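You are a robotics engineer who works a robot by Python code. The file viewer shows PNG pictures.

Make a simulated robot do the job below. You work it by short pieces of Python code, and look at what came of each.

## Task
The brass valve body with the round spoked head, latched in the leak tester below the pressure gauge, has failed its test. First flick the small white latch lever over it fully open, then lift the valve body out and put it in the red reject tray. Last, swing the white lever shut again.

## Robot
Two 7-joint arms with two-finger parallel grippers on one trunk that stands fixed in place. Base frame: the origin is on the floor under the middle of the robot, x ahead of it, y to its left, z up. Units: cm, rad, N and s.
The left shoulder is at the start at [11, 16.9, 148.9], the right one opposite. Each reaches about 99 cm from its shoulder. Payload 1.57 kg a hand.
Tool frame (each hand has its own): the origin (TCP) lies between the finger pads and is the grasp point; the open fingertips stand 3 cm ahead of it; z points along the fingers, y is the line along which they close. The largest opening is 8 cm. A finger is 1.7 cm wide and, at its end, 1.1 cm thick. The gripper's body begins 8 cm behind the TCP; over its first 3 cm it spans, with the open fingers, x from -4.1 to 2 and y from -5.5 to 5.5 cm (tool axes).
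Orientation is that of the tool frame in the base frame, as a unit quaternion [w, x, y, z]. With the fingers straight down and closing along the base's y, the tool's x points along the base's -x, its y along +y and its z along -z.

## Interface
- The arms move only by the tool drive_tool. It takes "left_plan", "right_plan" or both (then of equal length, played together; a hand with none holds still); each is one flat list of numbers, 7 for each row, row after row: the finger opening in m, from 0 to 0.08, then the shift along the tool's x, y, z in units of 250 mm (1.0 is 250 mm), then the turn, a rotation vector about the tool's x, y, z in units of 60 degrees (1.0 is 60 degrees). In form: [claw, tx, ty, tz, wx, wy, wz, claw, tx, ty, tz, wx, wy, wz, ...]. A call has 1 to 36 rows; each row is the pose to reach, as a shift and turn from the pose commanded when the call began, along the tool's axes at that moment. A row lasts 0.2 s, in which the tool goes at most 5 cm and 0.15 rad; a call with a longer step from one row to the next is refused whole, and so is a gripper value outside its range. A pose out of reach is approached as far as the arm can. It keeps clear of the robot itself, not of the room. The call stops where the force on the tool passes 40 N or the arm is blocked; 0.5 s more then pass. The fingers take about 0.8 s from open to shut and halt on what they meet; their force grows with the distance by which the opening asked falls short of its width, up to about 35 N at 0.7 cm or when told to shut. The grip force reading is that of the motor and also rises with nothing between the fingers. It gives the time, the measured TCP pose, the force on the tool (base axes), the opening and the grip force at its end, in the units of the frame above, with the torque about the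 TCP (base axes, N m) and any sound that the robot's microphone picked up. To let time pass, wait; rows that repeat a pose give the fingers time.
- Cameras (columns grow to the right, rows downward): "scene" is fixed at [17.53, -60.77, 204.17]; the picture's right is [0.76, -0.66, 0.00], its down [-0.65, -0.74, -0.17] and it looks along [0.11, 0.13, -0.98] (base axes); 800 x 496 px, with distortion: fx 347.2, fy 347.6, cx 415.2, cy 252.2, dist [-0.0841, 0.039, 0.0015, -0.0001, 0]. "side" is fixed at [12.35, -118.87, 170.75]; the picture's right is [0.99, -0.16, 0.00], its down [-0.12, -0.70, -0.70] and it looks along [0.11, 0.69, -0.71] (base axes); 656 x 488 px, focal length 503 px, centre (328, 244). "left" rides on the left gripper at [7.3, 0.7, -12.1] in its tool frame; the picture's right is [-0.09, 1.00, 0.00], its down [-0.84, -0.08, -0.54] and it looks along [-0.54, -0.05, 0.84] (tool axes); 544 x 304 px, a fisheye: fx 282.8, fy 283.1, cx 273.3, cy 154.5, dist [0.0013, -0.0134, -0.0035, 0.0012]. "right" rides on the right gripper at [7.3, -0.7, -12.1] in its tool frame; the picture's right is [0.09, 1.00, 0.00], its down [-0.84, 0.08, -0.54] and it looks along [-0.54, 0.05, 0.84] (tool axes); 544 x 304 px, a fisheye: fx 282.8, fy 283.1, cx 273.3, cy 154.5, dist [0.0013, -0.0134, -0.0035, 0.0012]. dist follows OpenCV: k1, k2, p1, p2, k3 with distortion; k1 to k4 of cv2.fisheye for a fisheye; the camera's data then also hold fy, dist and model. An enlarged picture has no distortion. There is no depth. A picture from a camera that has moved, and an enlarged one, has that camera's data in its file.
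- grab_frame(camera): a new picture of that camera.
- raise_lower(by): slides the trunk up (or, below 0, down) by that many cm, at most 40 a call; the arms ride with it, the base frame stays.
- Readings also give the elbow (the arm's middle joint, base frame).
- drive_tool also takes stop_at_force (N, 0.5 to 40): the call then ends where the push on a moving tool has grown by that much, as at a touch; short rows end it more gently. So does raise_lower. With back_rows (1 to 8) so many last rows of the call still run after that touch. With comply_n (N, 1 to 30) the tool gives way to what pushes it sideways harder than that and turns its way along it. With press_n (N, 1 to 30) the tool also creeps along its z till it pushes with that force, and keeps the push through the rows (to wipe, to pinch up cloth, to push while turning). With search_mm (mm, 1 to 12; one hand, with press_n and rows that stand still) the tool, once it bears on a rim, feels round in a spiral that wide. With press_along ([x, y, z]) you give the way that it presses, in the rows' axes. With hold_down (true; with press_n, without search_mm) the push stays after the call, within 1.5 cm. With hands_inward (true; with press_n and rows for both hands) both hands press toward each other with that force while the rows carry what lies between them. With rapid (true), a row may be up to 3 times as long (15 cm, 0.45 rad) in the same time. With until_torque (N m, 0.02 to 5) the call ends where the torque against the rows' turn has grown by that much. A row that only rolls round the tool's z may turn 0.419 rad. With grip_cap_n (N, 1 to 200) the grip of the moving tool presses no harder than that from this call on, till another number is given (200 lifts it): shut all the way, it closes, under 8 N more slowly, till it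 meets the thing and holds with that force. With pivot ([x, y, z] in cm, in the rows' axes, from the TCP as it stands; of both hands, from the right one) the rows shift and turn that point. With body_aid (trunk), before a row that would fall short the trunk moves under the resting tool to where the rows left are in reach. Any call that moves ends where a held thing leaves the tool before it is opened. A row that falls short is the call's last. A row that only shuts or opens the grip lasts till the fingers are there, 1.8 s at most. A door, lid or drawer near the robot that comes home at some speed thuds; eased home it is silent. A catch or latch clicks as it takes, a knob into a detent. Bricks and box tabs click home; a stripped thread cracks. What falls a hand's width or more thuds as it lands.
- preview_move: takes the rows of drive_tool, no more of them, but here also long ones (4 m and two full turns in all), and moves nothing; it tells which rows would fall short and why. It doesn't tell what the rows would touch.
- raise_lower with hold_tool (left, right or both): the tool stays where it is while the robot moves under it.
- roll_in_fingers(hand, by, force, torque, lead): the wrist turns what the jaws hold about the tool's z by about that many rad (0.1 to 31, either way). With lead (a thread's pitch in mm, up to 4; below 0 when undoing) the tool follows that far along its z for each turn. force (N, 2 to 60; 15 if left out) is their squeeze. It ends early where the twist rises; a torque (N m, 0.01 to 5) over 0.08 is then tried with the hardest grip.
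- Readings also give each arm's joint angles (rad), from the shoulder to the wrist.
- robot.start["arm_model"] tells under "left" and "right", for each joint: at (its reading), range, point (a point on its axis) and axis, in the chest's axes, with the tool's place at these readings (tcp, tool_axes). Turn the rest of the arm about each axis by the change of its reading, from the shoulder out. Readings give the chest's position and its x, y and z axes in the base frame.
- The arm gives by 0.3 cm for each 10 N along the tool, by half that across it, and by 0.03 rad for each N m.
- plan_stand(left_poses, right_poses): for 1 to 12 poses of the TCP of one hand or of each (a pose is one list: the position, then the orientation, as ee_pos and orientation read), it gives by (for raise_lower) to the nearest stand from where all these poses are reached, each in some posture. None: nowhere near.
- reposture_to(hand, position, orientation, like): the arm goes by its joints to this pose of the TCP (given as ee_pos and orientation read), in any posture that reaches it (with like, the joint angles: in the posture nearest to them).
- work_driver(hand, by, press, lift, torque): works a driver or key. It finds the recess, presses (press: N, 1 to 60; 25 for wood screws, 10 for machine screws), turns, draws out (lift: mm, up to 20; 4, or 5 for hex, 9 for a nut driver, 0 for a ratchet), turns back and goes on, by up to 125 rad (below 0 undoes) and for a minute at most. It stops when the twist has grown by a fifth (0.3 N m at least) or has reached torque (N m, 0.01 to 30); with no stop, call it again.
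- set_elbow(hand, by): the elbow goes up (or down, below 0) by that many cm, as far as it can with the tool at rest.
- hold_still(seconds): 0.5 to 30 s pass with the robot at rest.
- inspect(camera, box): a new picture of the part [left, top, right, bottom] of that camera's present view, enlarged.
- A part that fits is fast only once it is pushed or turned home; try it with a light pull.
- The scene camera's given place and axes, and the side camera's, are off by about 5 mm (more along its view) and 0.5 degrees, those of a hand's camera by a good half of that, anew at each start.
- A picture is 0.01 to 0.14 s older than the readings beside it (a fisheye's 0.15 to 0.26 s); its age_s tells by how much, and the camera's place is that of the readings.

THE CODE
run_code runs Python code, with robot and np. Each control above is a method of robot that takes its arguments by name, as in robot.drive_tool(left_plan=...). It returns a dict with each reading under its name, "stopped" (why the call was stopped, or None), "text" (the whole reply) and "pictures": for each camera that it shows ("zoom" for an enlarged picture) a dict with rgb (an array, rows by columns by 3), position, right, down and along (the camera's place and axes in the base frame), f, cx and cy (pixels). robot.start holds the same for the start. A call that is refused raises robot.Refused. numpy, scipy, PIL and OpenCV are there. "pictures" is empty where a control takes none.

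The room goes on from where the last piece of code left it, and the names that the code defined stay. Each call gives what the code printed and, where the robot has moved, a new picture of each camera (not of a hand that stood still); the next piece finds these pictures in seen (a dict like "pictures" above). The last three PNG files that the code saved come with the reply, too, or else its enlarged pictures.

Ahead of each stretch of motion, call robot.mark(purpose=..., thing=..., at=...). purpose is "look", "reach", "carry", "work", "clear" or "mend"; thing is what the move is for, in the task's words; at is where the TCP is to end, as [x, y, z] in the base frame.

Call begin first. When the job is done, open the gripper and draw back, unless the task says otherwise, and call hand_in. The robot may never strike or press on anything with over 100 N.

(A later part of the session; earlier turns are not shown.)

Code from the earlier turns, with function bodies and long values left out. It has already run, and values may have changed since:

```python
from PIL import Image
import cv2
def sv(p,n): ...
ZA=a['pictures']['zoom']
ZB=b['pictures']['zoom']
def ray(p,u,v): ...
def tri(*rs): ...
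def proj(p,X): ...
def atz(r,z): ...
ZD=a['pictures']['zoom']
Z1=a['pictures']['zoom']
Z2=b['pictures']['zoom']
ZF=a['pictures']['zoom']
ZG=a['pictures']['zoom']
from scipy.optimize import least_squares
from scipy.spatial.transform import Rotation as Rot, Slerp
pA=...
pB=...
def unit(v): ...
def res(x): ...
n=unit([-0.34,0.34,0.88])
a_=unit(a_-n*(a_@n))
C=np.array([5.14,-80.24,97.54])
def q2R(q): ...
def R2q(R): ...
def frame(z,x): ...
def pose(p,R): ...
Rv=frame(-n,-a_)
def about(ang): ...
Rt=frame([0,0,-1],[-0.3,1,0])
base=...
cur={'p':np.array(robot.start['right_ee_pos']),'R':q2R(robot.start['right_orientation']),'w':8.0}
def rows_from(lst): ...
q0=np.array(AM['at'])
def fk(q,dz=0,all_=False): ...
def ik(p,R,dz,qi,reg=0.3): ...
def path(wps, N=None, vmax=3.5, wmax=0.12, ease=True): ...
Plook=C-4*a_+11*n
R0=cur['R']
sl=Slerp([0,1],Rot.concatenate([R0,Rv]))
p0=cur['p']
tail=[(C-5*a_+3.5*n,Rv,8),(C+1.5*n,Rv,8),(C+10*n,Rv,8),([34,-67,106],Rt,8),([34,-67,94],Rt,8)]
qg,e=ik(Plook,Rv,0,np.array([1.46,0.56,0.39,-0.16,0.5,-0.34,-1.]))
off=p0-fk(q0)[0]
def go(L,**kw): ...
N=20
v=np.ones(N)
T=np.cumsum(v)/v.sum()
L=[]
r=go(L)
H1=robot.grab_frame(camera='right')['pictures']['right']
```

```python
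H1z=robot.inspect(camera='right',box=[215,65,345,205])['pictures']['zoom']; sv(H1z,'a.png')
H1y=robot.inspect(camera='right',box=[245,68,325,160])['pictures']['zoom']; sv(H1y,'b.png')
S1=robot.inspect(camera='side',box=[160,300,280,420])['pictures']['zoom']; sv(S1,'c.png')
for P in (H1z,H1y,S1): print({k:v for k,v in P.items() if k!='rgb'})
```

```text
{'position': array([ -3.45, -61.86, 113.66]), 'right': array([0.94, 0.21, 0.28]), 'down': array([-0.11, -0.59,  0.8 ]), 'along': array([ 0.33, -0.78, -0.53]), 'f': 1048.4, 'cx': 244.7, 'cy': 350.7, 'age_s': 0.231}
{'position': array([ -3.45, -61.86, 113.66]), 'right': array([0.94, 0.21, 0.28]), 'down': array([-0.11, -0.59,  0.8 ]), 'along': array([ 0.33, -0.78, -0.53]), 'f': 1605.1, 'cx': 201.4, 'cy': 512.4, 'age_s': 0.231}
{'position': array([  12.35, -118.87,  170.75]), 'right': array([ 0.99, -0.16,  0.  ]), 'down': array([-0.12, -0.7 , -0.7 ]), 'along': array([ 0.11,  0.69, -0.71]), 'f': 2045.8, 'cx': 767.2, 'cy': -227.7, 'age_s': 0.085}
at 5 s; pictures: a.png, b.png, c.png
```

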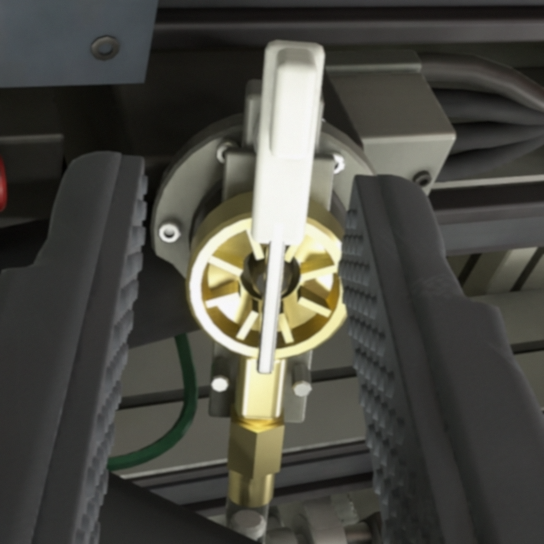

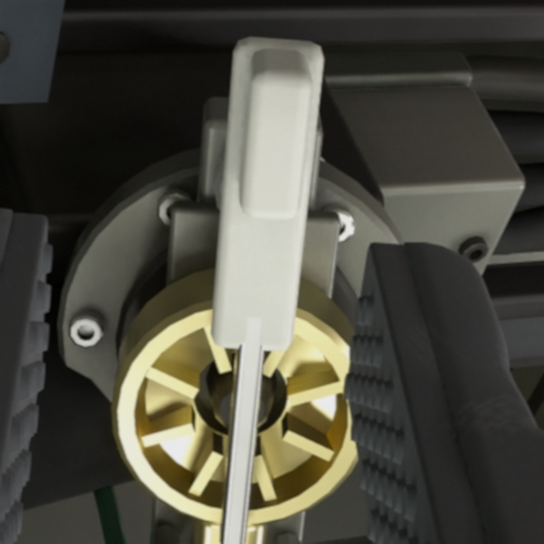

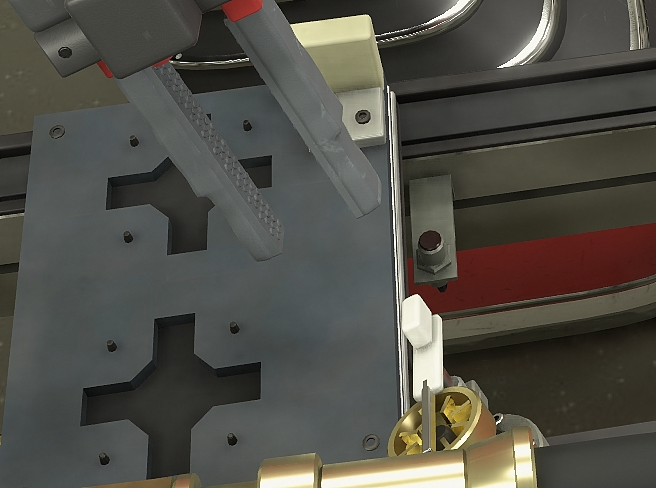

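```python
p1=np.array(r['right_ee_pos']); R1=q2R(r['right_orientation'])
def tool(v,p=None,R=None): return (p1 if p is None else p)+(R1 if R is None else R).apply(v)
print('tips in hand',proj(H1z,[tool([0.85,-1.51,3]),tool([0.85,1.51,3]),tool([0.6,-1.51,3]),tool([0.6,1.51,3])]))
print('tips in side',proj(S1,[tool([0,-2.05,3]),tool([0,2.05,3]),tool([-.85,-1.51,3]),tool([-.85,1.51,3])]))
SC1=robot.inspect(camera='scene',box=[365,355,445,425])['pictures']['zoom']; sv(SC1,'a.png')
print('tips in scene',proj(SC1,[tool([0,-2.05,3]),tool([0,2.05,3])]))
H1w=robot.inspect(camera='right',box=[60,0,280,130])['pictures']['zoom']; sv(H1w,'b.png')
S1b=robot.inspect(camera='side',box=[190,330,270,400])['pictures']['zoom']; sv(S1b,'c.png')
```

```text
tips in hand [[148.74 166.81]
 [343.06 183.19]
 [148.09 181.8 ]
 [340.82 197.91]]
tips in side [[266.76 236.17]
 [363.37 192.  ]
 [278.14 243.95]
 [350.   211.11]]
tips in scene [[363.95 246.02]
 [427.62 176.27]]
at 5 s; pictures: a.png, b.png, c.png
```

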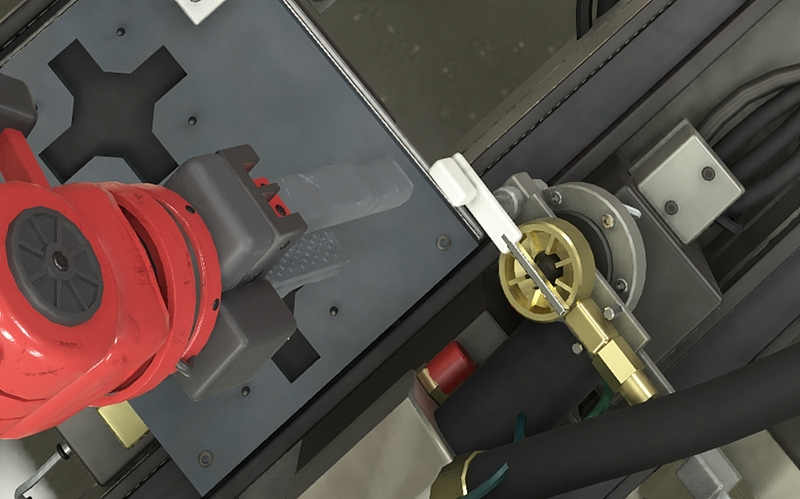

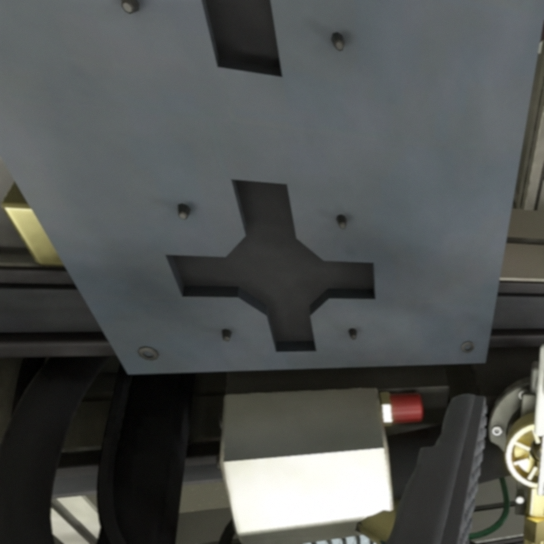

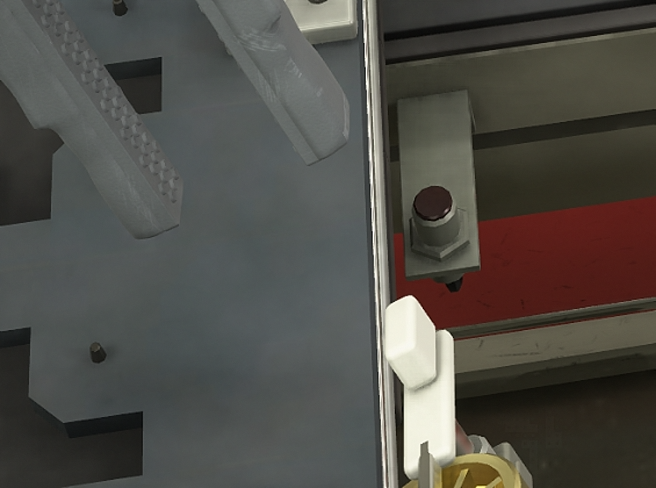

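```python
obs={
'bladetip':[('sc',ZA,361,243),('sd',ZB,288,355),('h',H1z,265,372)],
'bladeroot':[('sc',ZA,292,151),('sd',ZB,285,234),('h',H1y,254,319)],
'holea':[('sc',ZA,222,158),('sd',ZB,192,340),('h',H1z,105,47)],
'holec':[('sc',SC1,205,458),('h',H1w,148,353)],
'holeb':[('sc',Z1,157,108),('sd',S1,57,132)],
'pinL':[('sc',ZA,377,282),('h',H1z,220,384)],
'pinR':[('sc',ZA,414,241),('h',H1z,302,389)],
'c1':[('sc',Z1,258,158),('sd',S1,154,318),('h',H1w,232,180)],
'c2':[('sc',Z1,272,146),('sd',S1,195,313),('h',H1w,287,184)],
'c3':[('sc',Z1,308,149),('sd',S1,261,362),('h',H1w,374,263)],
'c4':[('sc',Z1,321,162),('sd',S1,260,399),('h',H1w,375,298)],
'c5':[('sc',Z1,254,198),('sd',S1,83,388),('h',H1w,166,255)],
'c6':[('sc',Z1,267,212),('sd',S1,81,426),('h',H1w,182,296)],
'c7':[('sc',SC1,291,383),('h',H1w,275,351)],
'c8':[('sc',SC1,320,356),('h',H1w,316,351)],
'c9':[('sc',SC1,178,165),('sd',S1,206,250),('h',H1w,282,76)],
'screw':[('sc',Z1,274,32),('sd',Z2,325,74)],
'sensor':[('sc',Z1,317,40),('sd',Z2,367,154)],
'knob':[('sc',Z1,457,319),('sd',Z2,269,415)],
}
fix=[([-.8,1.65,3],'sd',S1b,308,165),([-.8,-1.65,3],'sd',S1b,180,225),([.8,-1.65,3],'sd',S1b,183,183),
([-.8,-1.65,3],'sc',SC1,350,261),([.8,-1.65,3],'sc',SC1,328,229),([-.8,1.65,3],'sc',SC1,405,203),
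([.8,-1.65,3],'h',H1z,143,157),([.8,1.65,3],'h',H1z,357,176)]
cams=['sc','sd','h']; names=list(obs)
def corr(P,d):
    M=np.stack([P['right'],P['down'],P['along']],1); M2=M@Rot.from_rotvec(d[3:]).as_matrix()
    Q=dict(P); Q['position']=np.array(P['position'])+M@d[:3]; Q['right'],Q['down'],Q['along']=M2.T; return Q
X0=np.array([tri(*[ray(P,u,v) for c,P,u,v in obs[k]])[0] for k in names])
def resb(x):
    D=dict(zip(cams,x[:18].reshape(3,6))); X=x[18:].reshape(-1,3); out=[]
    for k,Xk in zip(names,X):
        for c,P,u,v in obs[k]:
            o,d=ray(corr(P,D[c]),u,v); out+=list(np.cross(Xk-o,d)/(0.09 if P is Z1 or P is Z2 else 0.05))
    for t,c,P,u,v in fix:
        o,d=ray(corr(P,D[c]),u,v); out+=list(np.cross(tool(t)-o,d)/0.12)
    for c in cams:
        s=0.55 if c=='h' else 1
        out+=list(D[c][:3]/np.array([.5,.5,.9])/s)+list(D[c][3:]/0.009/s)
    return out
f=least_squares(resb,np.r_[np.zeros(18),X0.ravel()]); D=dict(zip(cams,f.x[:18].reshape(3,6))); XX=dict(zip(names,f.x[18:].reshape(-1,3)))
print(np.std(f.fun),np.abs(f.fun).max())
for c in cams: print(c,D[c][:3],np.degrees(D[c][3:]))
for k in names: print(k,XX[k])
sc=lambda P:corr(P,D['sc']); sd=lambda P:corr(P,D['sd']); hh=lambda P:corr(P,D['h'])
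pH=[(118,410),(128,365),(160,325),(205,303),(310,318),(345,352),(356,450),(325,497),(280,521),(200,520),(160,497),(128,457)]
def res(x):
    c=x[:3]; n=unit([x[3],x[4],1]); r=x[5]; out=[]
    for P,pts in((sc(ZF),pA),(sd(ZG),pB),(hh(H1y),pH)):
        for u,v in pts:
            o,d=ray(P,u,v); X=o+d*((c-o)@n)/(d@n); out.append(np.linalg.norm(X-c)-r)
    return out
f=least_squares(res,[5,-80,98,-.4,.3,2]); print(f.x,unit([f.x[3],f.x[4],1]),np.std(f.fun))
print(unit(XX['bladetip']-XX['bladeroot']),unit(XX['pinR']-XX['pinL']))
```

```text
0.35777745660094057 1.6403794864497379
sc [ 0.3  -0.37 -0.03] [-0.1   0.4  -0.34]
sd [0.04 0.07 0.21] [ 0.22 -0.17  0.33]
h [-0.06 -0.    0.76] [-0.03  0.14  0.25]
bladetip [  5.53 -82.26 100.54]
bladeroot [  5.48 -78.61  99.09]
holea [  2.68 -77.98  93.8 ]
holec [-10.85 -77.99  93.86]
holeb [-10.76 -60.74  94.04]
pinL [  4.97 -83.83  99.69]
pinR [  6.93 -83.51 100.36]
c1 [ -6.09 -70.93  93.92]
c2 [ -4.41 -70.95  93.85]
c3 [ -1.7  -73.66  93.83]
c4 [ -1.71 -75.32  93.77]
c5 [ -8.81 -73.65  93.87]
c6 [ -8.8  -75.34  93.84]
c7 [ -6.13 -78.1   93.73]
c8 [ -4.44 -78.06  93.84]
c9 [ -4.05 -67.93  93.84]
screw [  2.91 -62.68  94.69]
sensor [  5.06 -66.33  89.53]
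knob [  1.16 -91.05 106.25]
[  5.73 -80.67  99.23  -0.38   0.4    1.95] [-0.33  0.35  0.88] 0.04451231968007535
[ 0.01 -0.93  0.37] [0.94 0.15 0.32]
at 5 s; pictures: none, as the robot has not moved
```

```python
C=f.x[:3].copy(); n=unit([f.x[3],f.x[4],1]); a_=unit([0.005,-0.93,0.37]); a_=unit(a_-n*(a_@n)); b_=np.cross(n,a_)
F=np.stack([a_,b_,n],1)
loc=lambda X:(np.array(X)-C)@F
W=lambda v:C+F@np.array(v,float)
for k in('bladetip','bladeroot','pinL','pinR','holea'): print(k,loc(XX[k]))
def T3(name,*o):
    X,e=tri(*[ray(P,u,v) for P,u,v in o]); print(name,loc(X),e); return X
T3('tab top',(sc(ZA),226,84),(sd(ZB),262,116),(hh(H1y),274,148))
T3('post base',(sc(ZF),290,95),(sd(ZG),358,160))
def box(a0,a1,b0,b1,n0,n1):
    V=[(a,b,c) for a in(a0,a1) for b in(b0,b1) for c in(n0,n1)]
    return [(W(V[i]),W(V[j])) for i in range(8) for j in range(i+1,8) if bin(i^j).count('1')==1]
def circ(c,r,m=24):
    P=[W(np.array(c)+[r*np.cos(t),r*np.sin(t),0]) for t in np.linspace(0,2*np.pi,m+1)]; return list(zip(P[:-1],P[1:]))
def overlay(P,segs,name,s=1.6):
    im=cv2.resize(P['rgb'].copy(),None,fx=s,fy=s,interpolation=cv2.INTER_CUBIC)
    for A,B in segs:
        u=(proj(P,[A,B])*s*16).astype(int); cv2.line(im,tuple(map(int,u[0])),tuple(map(int,u[1])),(255,0,255),1,cv2.LINE_AA,4)
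    Image.fromarray(im).save(name)
segs=box(-5.9,-1.5,-.52,.52,0.1,0.6)+box(-5.8,-4.1,-.38,.38,0.6,1.8)+circ([-3.3,0,-1.5],.4)+[(W([-3.3,0,-2.5]),W([-3.3,0,0.6]))]
overlay(sc(ZD),segs,'a.png'); overlay(sd(ZB),segs,'b.png'); overlay(hh(H1y),segs,'c.png')
```

```text
bladetip [1.96 0.01 0.67]
bladeroot [-1.96 -0.02  0.68]
pinL [ 3.1  -0.97 -0.44]
pinR [ 3.06  1.12 -0.4 ]
holea [-4.53 -4.19 -2.81]
tab top [-4.97 -0.04  1.77] [0.13, 0.03, 0.11]
post base [-3.28  0.17 -0.88] [0.07, 0.07]
at 5 s; pictures: a.png, b.png, c.png
```

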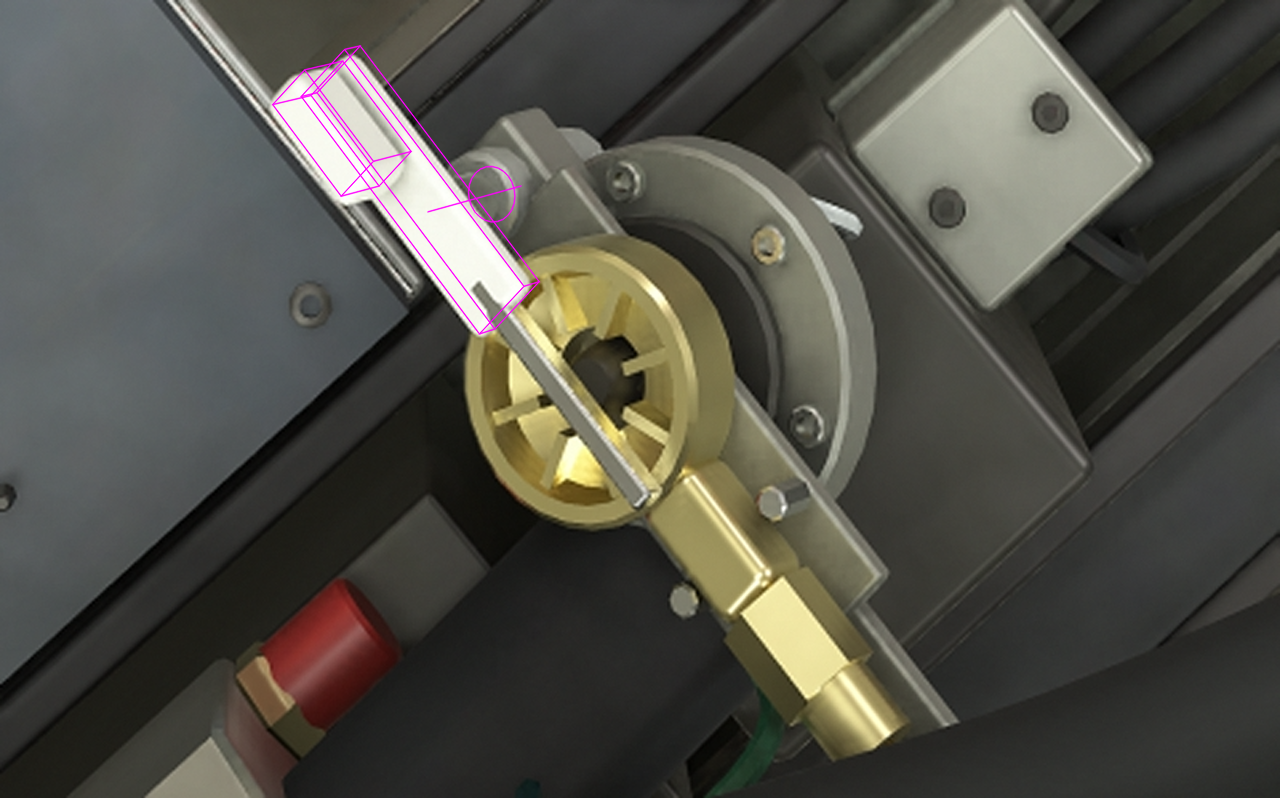

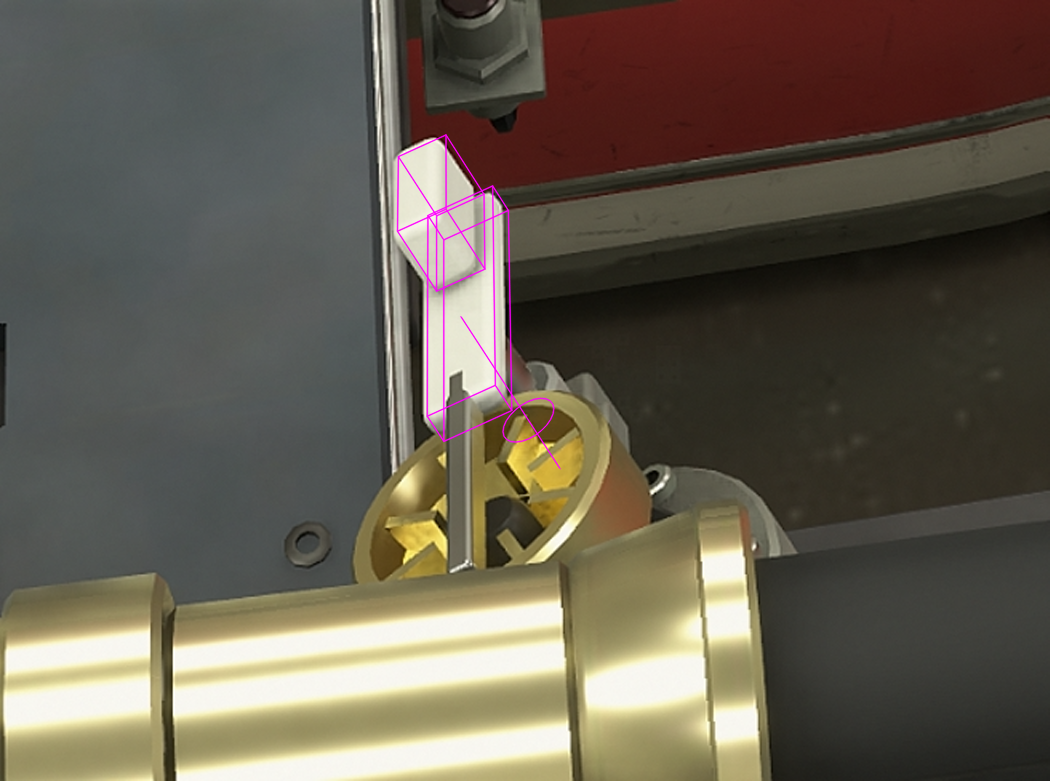

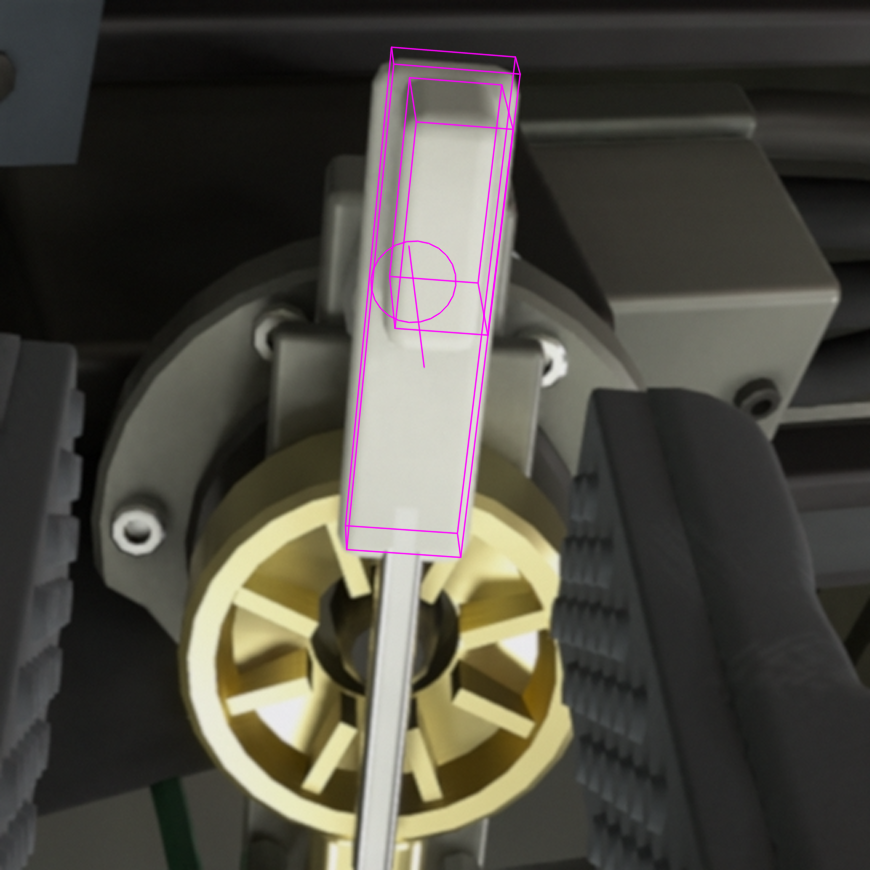

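```python
Rv=frame(-n,-a_)
Ptab=W([-4.95,0,3.95])
L=path([(Ptab,Rv,2.4)],vmax=1.5)
print(len(L),robot.preview_move(right_plan=rows_from(L))['text'])
robot.mark(purpose='reach',thing='white latch lever',at=[float(x) for x in Ptab])
r=go(L)
p2=np.array(r['right_ee_pos']); R2=q2R(r['right_orientation']); print(loc(p2),np.degrees((R2*Rv.inv()).as_rotvec()@F))
H2=robot.inspect(camera='right',box=[205,70,355,235])['pictures']['zoom']
S2=robot.inspect(camera='side',box=[210,350,285,420])['pictures']['zoom']
SC2=robot.inspect(camera='scene',box=[398,368,448,413])['pictures']['zoom']
segs=box(-5.9,-1.5,-.52,.52,0.1,0.6)+box(-5.8,-4.1,-.38,.38,0.6,1.8)+circ([0,0,0],1.95)
overlay(hh(H2),segs,'a.png',1); overlay(sd(S2),[],'b.png',1); overlay(sc(SC2),[],'c.png',1)
```

```text
7 every row is in reach
time: 7.2
right_ee_pos: [4.34, -74.74, 100.84]
right_orientation: [0.245, 0.661, 0.709, -0.013]
right_ft_force: [0.4, -0.2, 0.3]
right_moment: [0.04, 0.04, 0.01]
right_width: 2.42
right_grip_force: 0.2
right_joint angles: [1.299, 0.255, 0.503, 0.253, 1.136, -0.555, -0.201]
right_elbow: [-1.78, -46.79, 119.57]
right joints allow a turn about the tool's z of: [3.316, -2.793]
trunk travel left (down, up): [-80.3, 8.7]
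chest position: [0.16, -0.26, 140.4]
chest axes: [[1.0, 0.0, -0.0015], [0.0, 1.0, 0.0021], [0.0015, -0.0021, 1.0]]
[-4.91 -0.06  3.95] [-0.02  0.47 -0.05]
at 7 s; pictures: scene, right, side, a.png, b.png, c.png
```

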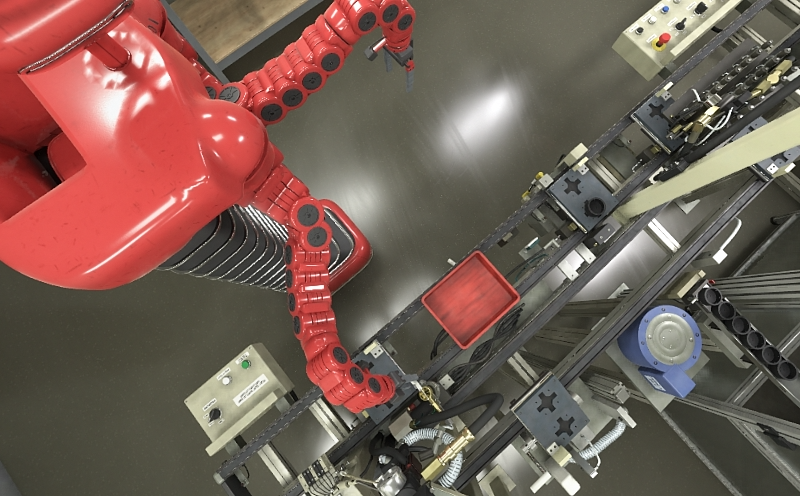

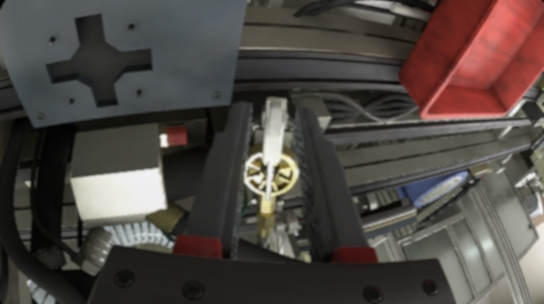

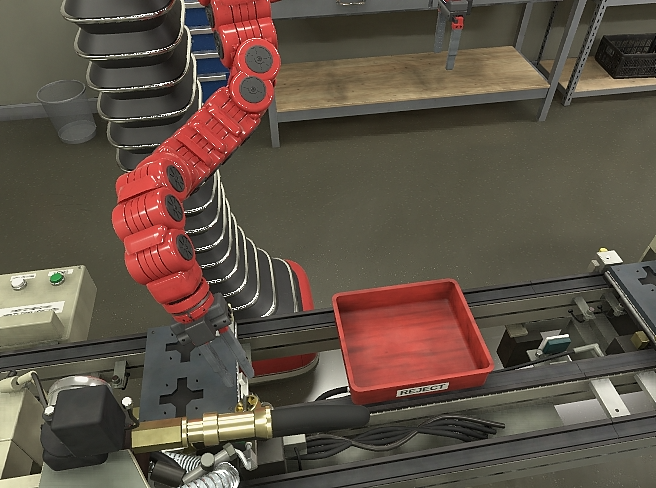

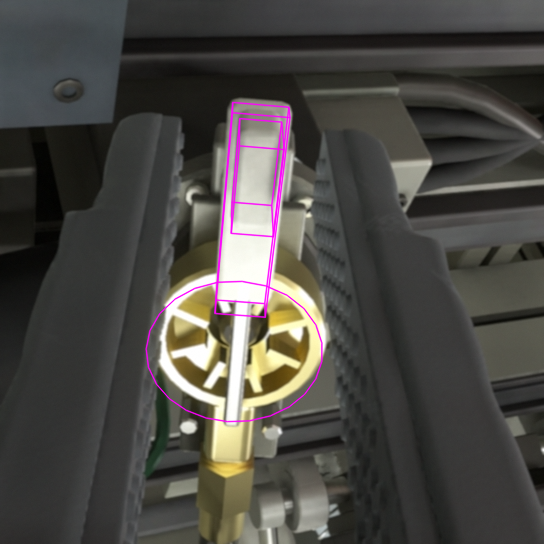

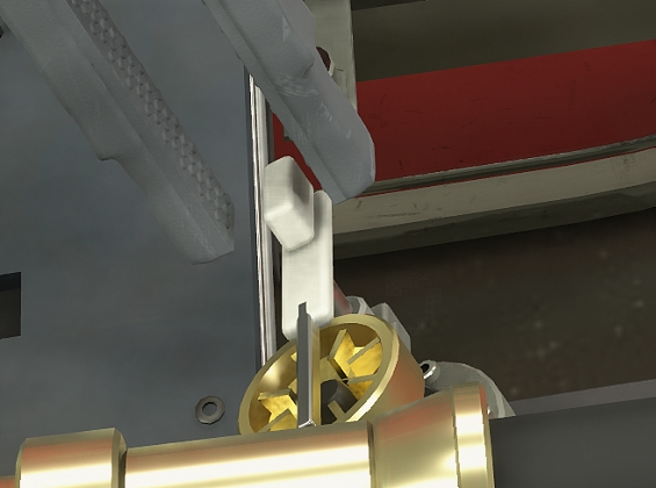

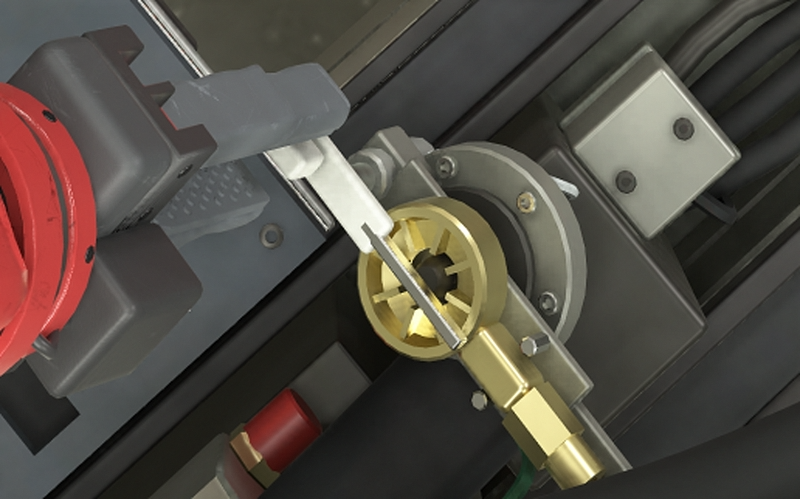

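```python
H2w=robot.inspect(camera='right',box=[20,0,240,135])['pictures']['zoom']; sv(H2w,'a.png'); sv(H2,'b.png')
print(proj(hh(H2w),[XX[k] for k in ('c1','c2','c3','c4','c5','c6','c7','c8','holea','holec')]))
print(proj(hh(H2),[XX[k] for k in ('holea','bladetip','pinL','pinR')]))
print(H2['position'],R2.inv().apply(H2['position']-p2),R1.inv().apply(H1z['position']-p1))
```

```text
[[207.76 215.83]
 [279.7  221.44]
 [396.81 306.67]
 [404.15 342.28]
 [148.31 299.59]
 [182.95 343.33]
 [302.97 394.81]
 [347.35 394.2 ]
 [508.05 386.59]
 [157.51 400.23]]
[[ 61.03  97.83]
 [227.06 441.36]
 [183.89 441.7 ]
 [269.55 447.42]]
[ -0.43 -63.72 108.58] [  7.47  -0.75 -12.16] [  7.34  -0.61 -12.11]
at 7 s; pictures: a.png, b.png
```

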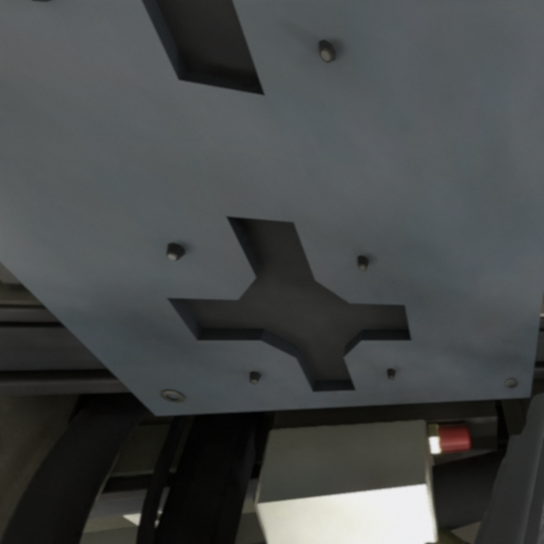

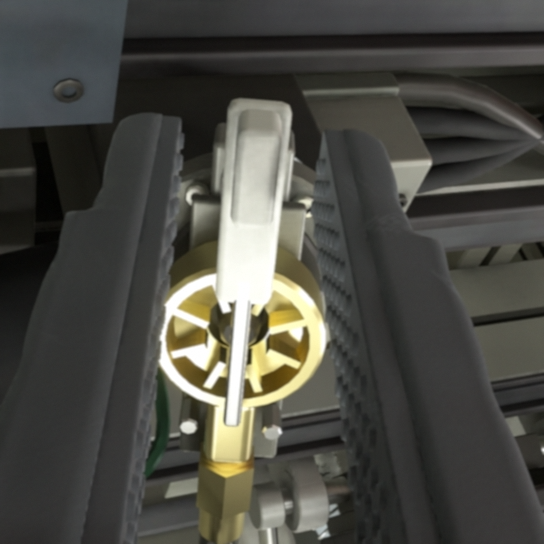

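```python
for k,uv in zip(('c1','c2','c3','c4','c5','c6','c7','c8','holec','c9'),[(227,216),(293,222),(404,305),(411,339),(167,298),(198,340),(313,391),(355,390),(172,395),(264,95)]): obs[k].append(('h2',H2w,*uv))
for k,uv in zip(('holea','bladetip','pinL','pinR'),[(68,90),(232,424),(188,427),(272,433)]): obs[k].append(('h2',H2,*uv))
fix2=[(1,[sx*.8,sy*1.51,3],sy,c,P,u,v) for (sx,sy,c,P,u,v) in [(-1,1,'sd',S1b,308,165),(-1,-1,'sd',S1b,180,225),(1,-1,'sd',S1b,183,183),(-1,-1,'sc',SC1,350,261),(1,-1,'sc',SC1,328,229),(-1,1,'sc',SC1,405,203),(1,-1,'h',H1z,143,157),(1,1,'h',H1z,357,176)]]
fix2+=[(2,[sx*.8,sy*1.21,3],sy,c,P,u,v) for (sx,sy,c,P,u,v) in [(-1,1,'sd',S2,336,203),(-1,-1,'sd',S2,233,252),(1,-1,'sd',S2,235,210),(-1,-1,'sc',SC2,269,201),(-1,1,'sc',SC2,333,133),(1,-1,'h2',H2,180,118),(1,1,'h2',H2,324,131)]]
X0=np.array([XX[k] for k in names])
def unp(x):
    D=dict(zip(cams,x[:18].reshape(3,6))); E=x[18:30].reshape(2,6); T=x[30:36].reshape(2,3)
    DD={'sc':D['sc'],'sd':D['sd'],'h':D['h']+E[0],'h2':D['h']+E[1]}
    return D,DD,E,T,x[36],x[37:].reshape(-1,3)
def resb(x):
    D,DD,E,T,g,X=unp(x); out=[]
    for k,Xk,Xo in zip(names,X,X0):
        for c,P,u,v in obs[k]:
            o,d=ray(corr(P,DD[c]),u,v); out+=list(np.cross(unit(Xk-o),d)*P['f']/1.3)
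    for i,t,sy,c,P,u,v in fix2:
        X_=tool(np.array(t)+[0,sy*g,0],*((p1,R1) if i==1 else (p2,R2)))+T[i-1]
        o,d=ray(corr(P,DD[c]),u,v); out+=list(np.cross(X_-o,d)/0.08)
    for c in cams:
        s=0.55 if c=='h' else 1
        out+=list(D[c][:3]/np.array([.4,.4,.8])/s)+list(D[c][3:]/0.008/s)
    out+=list((E[:,:3]/0.1).ravel())+list((E[:,3:]/0.005).ravel())+list(T.ravel()/0.1)+[(g-.1)/.1]
    return out
f=least_squares(resb,np.r_[np.zeros(37),X0.ravel()]); D,DD,E,T,g,X=unp(f.x); XX=dict(zip(names,X))
print(np.std(f.fun),np.abs(f.fun).max(),g,T,E[:,:3])
for c in cams: print(c,D[c][:3],np.degrees(D[c][3:]))
h1=lambda P:corr(P,DD['h']); h2=lambda P:corr(P,DD['h2'])
pH2=[(161,335),(168,297),(195,277),(285,278),(312,300),(326,340),(312,377),(280,401),(250,408),(205,402),(175,380)]
def res(x):
    c=x[:3]; n=unit([x[3],x[4],1]); r=x[5]; out=[]
    for P,pts in((sc(ZF),pA),(sd(ZG),pB),(h1(H1y),pH),(h2(H2),pH2)):
        for u,v in pts:
            o,d=ray(P,u,v); X=o+d*((c-o)@n)/(d@n); out.append(np.linalg.norm(X-c)-r)
    return out
f=least_squares(res,[5,-80,98,-.4,.3,2]); print(f.x,unit([f.x[3],f.x[4],1]),np.std(f.fun),'shift',loc(f.x[:3]))
C=f.x[:3].copy(); n=unit([f.x[3],f.x[4],1]); a_=unit([0.003,-0.93,0.37]); a_=unit(a_-n*(a_@n)); b_=np.cross(n,a_); F=np.stack([a_,b_,n],1)
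for k in('bladetip','bladeroot','pinL','pinR','holea'): print(k,loc(XX[k]))
T3('tab top',(sc(ZA),226,84),(sd(ZB),262,116),(h1(H1y),274,148),(h2(H2),255,182))
print('tcp',loc(p2),loc(p2+T[1]),loc(cur['p']))
segs=box(-5.9,-1.5,-.55,.55,0.1,0.65)+box(-5.85,-4.05,-.4,.4,0.65,1.85)+circ([-3.5,0,-1.15],.38)+circ([-3.5,0,-1.15],.6)+[(W([-3.5,s,-1.15]),W([-3.5,s,0.1])) for s in(-.38,.38)]
overlay(sc(ZF),segs,'a.png'); overlay(sd(ZG),segs,'b.png'); overlay(h2(H2),segs,'c.png')
```

```text
0.3772470497115469 2.0479043881976966 0.12008177392007988 [[ 0.07 -0.01 -0.05]
 [-0.1   0.04  0.04]] [[-0.01 -0.06  0.2 ]
 [ 0.    0.07 -0.18]]
sc [ 0.31 -0.36 -0.38] [ 0.01  0.47 -0.31]
sd [ 0.09 -0.08 -0.22] [ 0.16 -0.09  0.22]
h [-0.06  0.07  0.51] [-0.02  0.12  0.26]
[  5.86 -80.72  99.14  -0.38   0.41   1.96] [-0.33  0.36  0.87] 0.05493652858518132 shift [ 0.01  0.09 -0.13]
bladetip [ 1.96 -0.    0.63]
bladeroot [-1.96 -0.05  0.7 ]
pinL [ 3.1  -1.01 -0.47]
pinR [ 3.07  1.1  -0.42]
holea [-4.58 -4.25 -2.82]
tab top [-4.96 -0.08  1.83] [0.16, 0.03, 0.09, 0.06]
tcp [-4.89 -0.16  4.13] [-4.91 -0.24  4.21] [-4.93 -0.1   4.13]
at 7 s; pictures: a.png, b.png, c.png
```

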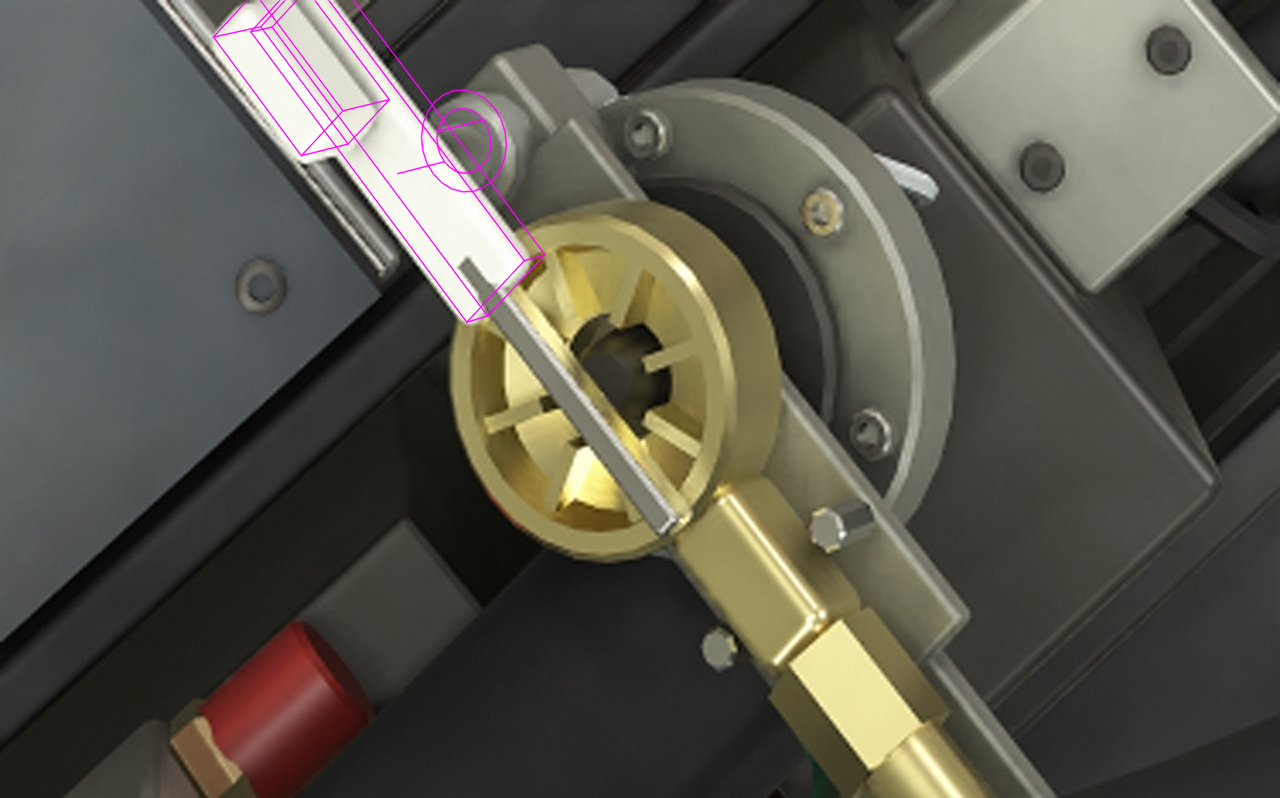

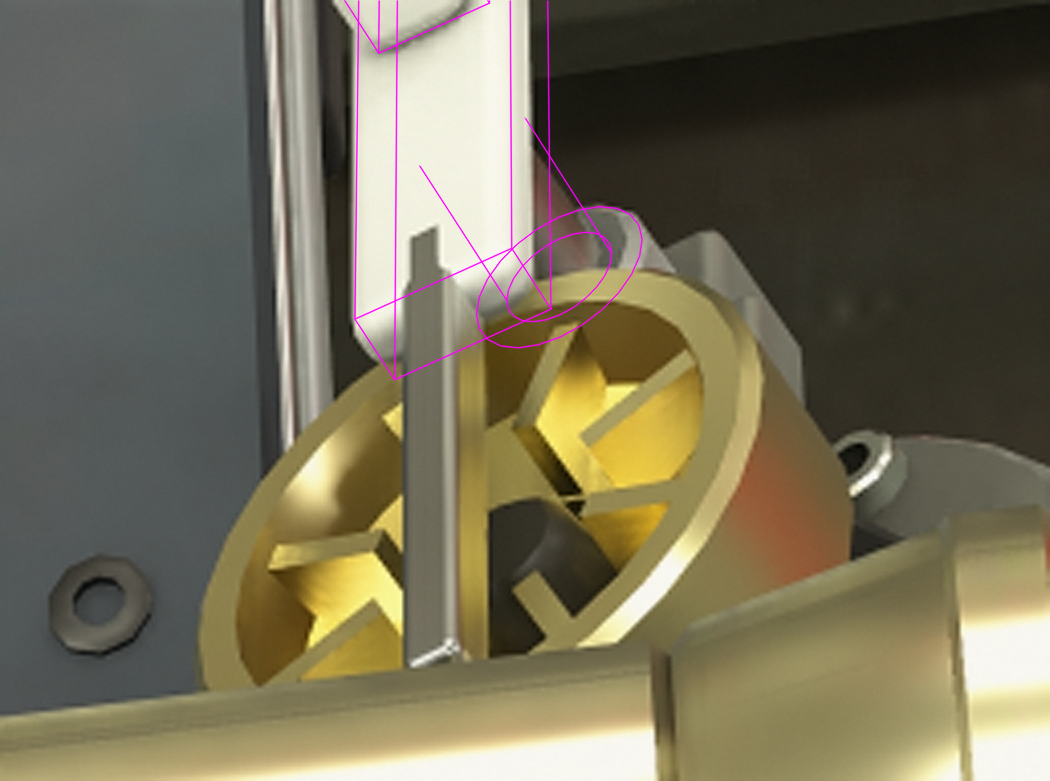

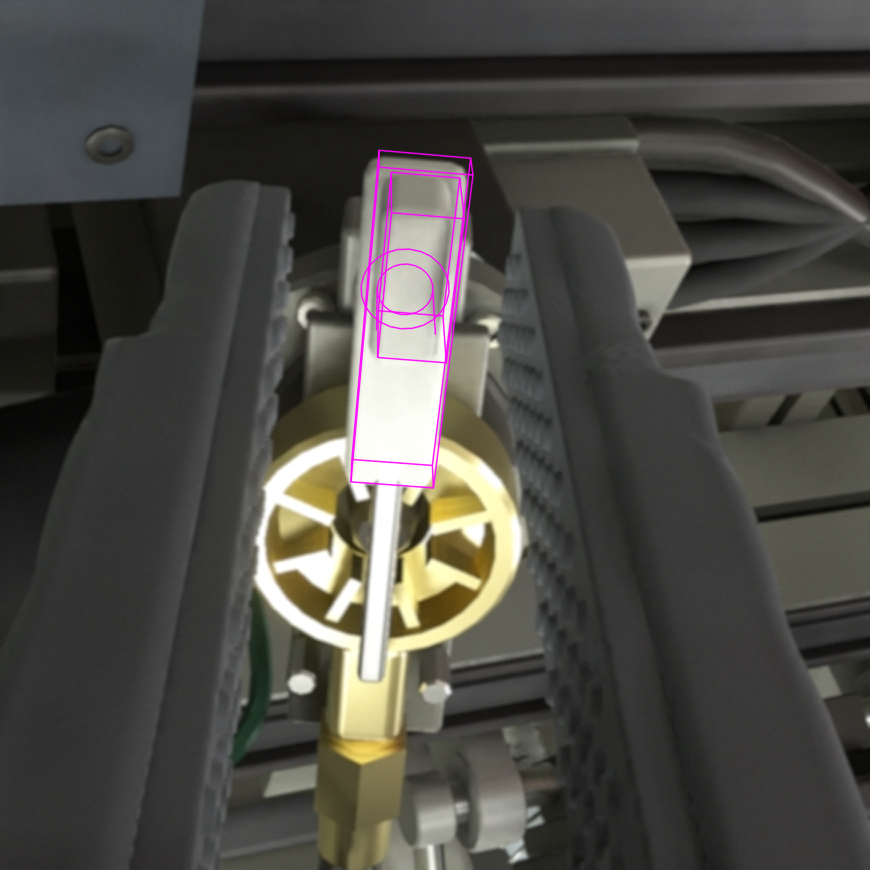

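```python
Rv=frame(-n,-a_); Ptab=W([-4.95,-0.05,3.9]); PIV=W([-3.5,-0.03,3.9])
def arc(th,w): 
    Q=Rot.from_rotvec(n*th); return (PIV+Q.apply(Ptab-PIV),Q*Rv,w)
def rep(r):
    p=np.array(r['right_ee_pos']); R=q2R(r['right_orientation']); Fo=np.array(r['right_ft_force']); M=np.array(r['right_moment'])
    print('loc',loc(p),'rot',np.degrees((R*Rv.inv()).as_rotvec()@F),'F',Fo@F,'M',M@F,'Mpiv',round(float((M+np.cross((p-PIV)/100,Fo))@n),3))
robot.mark(purpose='reach',thing='white latch lever',at=[float(x) for x in Ptab])
r=go([(Ptab,Rv,1.6),(Ptab,Rv,0)],grip_cap_n=12); rep(r)
H3=robot.inspect(camera='right',box=[205,70,355,235])['pictures']['zoom']; sv(H3,'a.png')
S3=robot.inspect(camera='side',box=[210,350,285,420])['pictures']['zoom']; sv(S3,'b.png')
SC3=robot.inspect(camera='scene',box=[398,368,448,413])['pictures']['zoom']; sv(SC3,'c.png')
```

```text
time: 8.8
right_ee_pos: [4.41, -74.67, 100.69]
right_orientation: [0.253, 0.661, 0.706, -0.018]
right_ft_force: [1.0, 0.2, -0.4]
right_moment: [0.01, -0.16, 0.06]
right_width: 0.79
right_grip_force: 16.5
right_joint angles: [1.302, 0.248, 0.504, 0.258, 1.157, -0.548, -0.187]
right_elbow: [-1.71, -46.28, 119.47]
right joints allow a turn about the tool's z of: [3.316, -2.793]
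trunk travel left (down, up): [-80.3, 8.7]
chest position: [0.18, -0.25, 140.4]
chest axes: [[1.0, 0.0001, -0.0017], [-0.0001, 1.0, 0.002], [0.0017, -0.002, 1.0]]
loc [-5.01 -0.14  4.  ] rot [ 0.16 -0.13 -0.04] F [-0.34  0.85 -0.61] M [ 0.17  0.01 -0.01] Mpiv -0.021
at 9 s; pictures: scene, right, side, a.png, b.png, c.png
```

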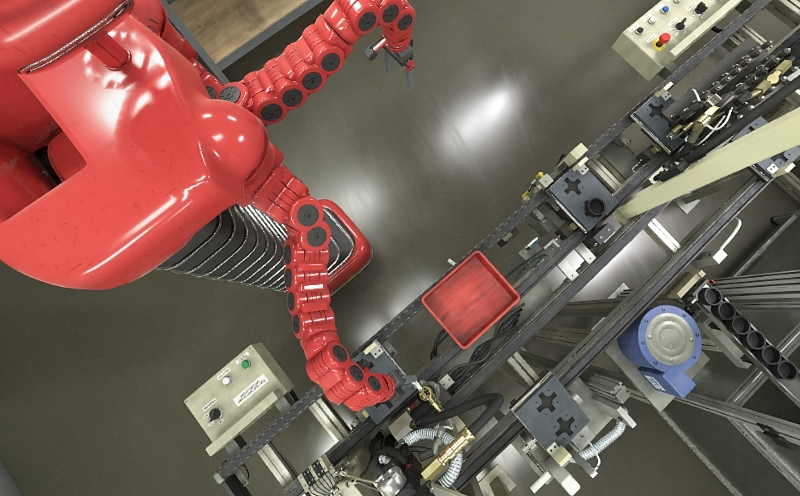

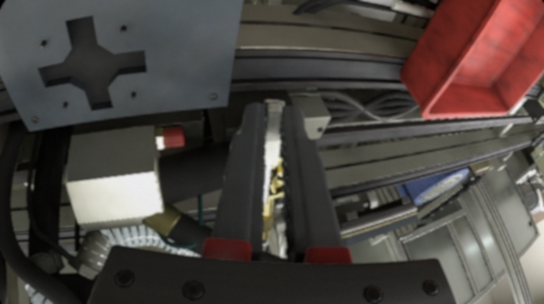

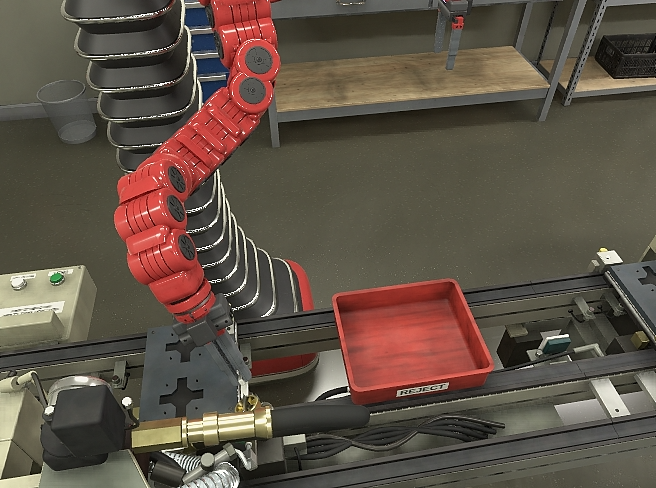

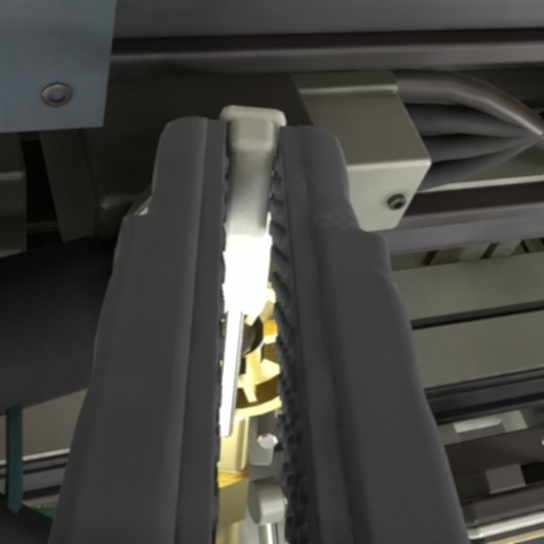

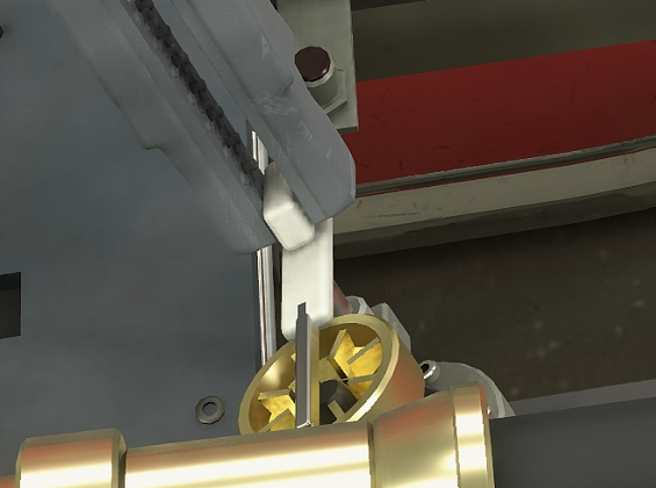

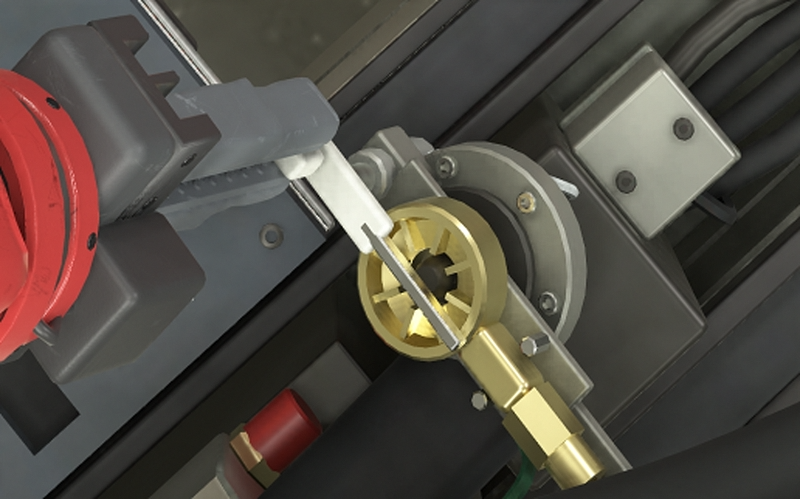

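```python
def sh(A,B,bx):
    x0,y0,x1,y1=bx
    a=cv2.cvtColor(A['rgb'],cv2.COLOR_RGB2GRAY).astype(np.float32); b=cv2.cvtColor(B['rgb'],cv2.COLOR_RGB2GRAY).astype(np.float32)
    m=cv2.matchTemplate(b[y0:y1,x0-6:x1+6],a[y0:y1,x0:x1],cv2.TM_CCOEFF_NORMED)[0]; i=int(np.clip(m.argmax(),1,11))
    return i-6+0.5*(m[i-1]-m[i+1])/(m[i-1]-2*m[i]+m[i+1])
print('blade tip',sh(S2,S3,(295,400,315,428)),'root',sh(S2,S3,(292,298,312,320)),'hole',sh(S2,S3,(192,392,228,428)))
Image.fromarray(cv2.resize(np.hstack([S2['rgb'][290:440,260:360],S3['rgb'][290:440,260:360]]),None,fx=4,fy=4,interpolation=cv2.INTER_CUBIC)).save('a.png')
for s in(1,-1): print(s,robot.preview_move(right_plan=rows_from([arc(s*t,0) for t in np.arange(0.1,1.95,0.1)]))['text'])
```

```text
blade tip -1.684194 root -0.63440704 hole -0.0059574815
1 every row is in reach
-1 every row is in reach
at 9 s; pictures: scene, side, a.png
```

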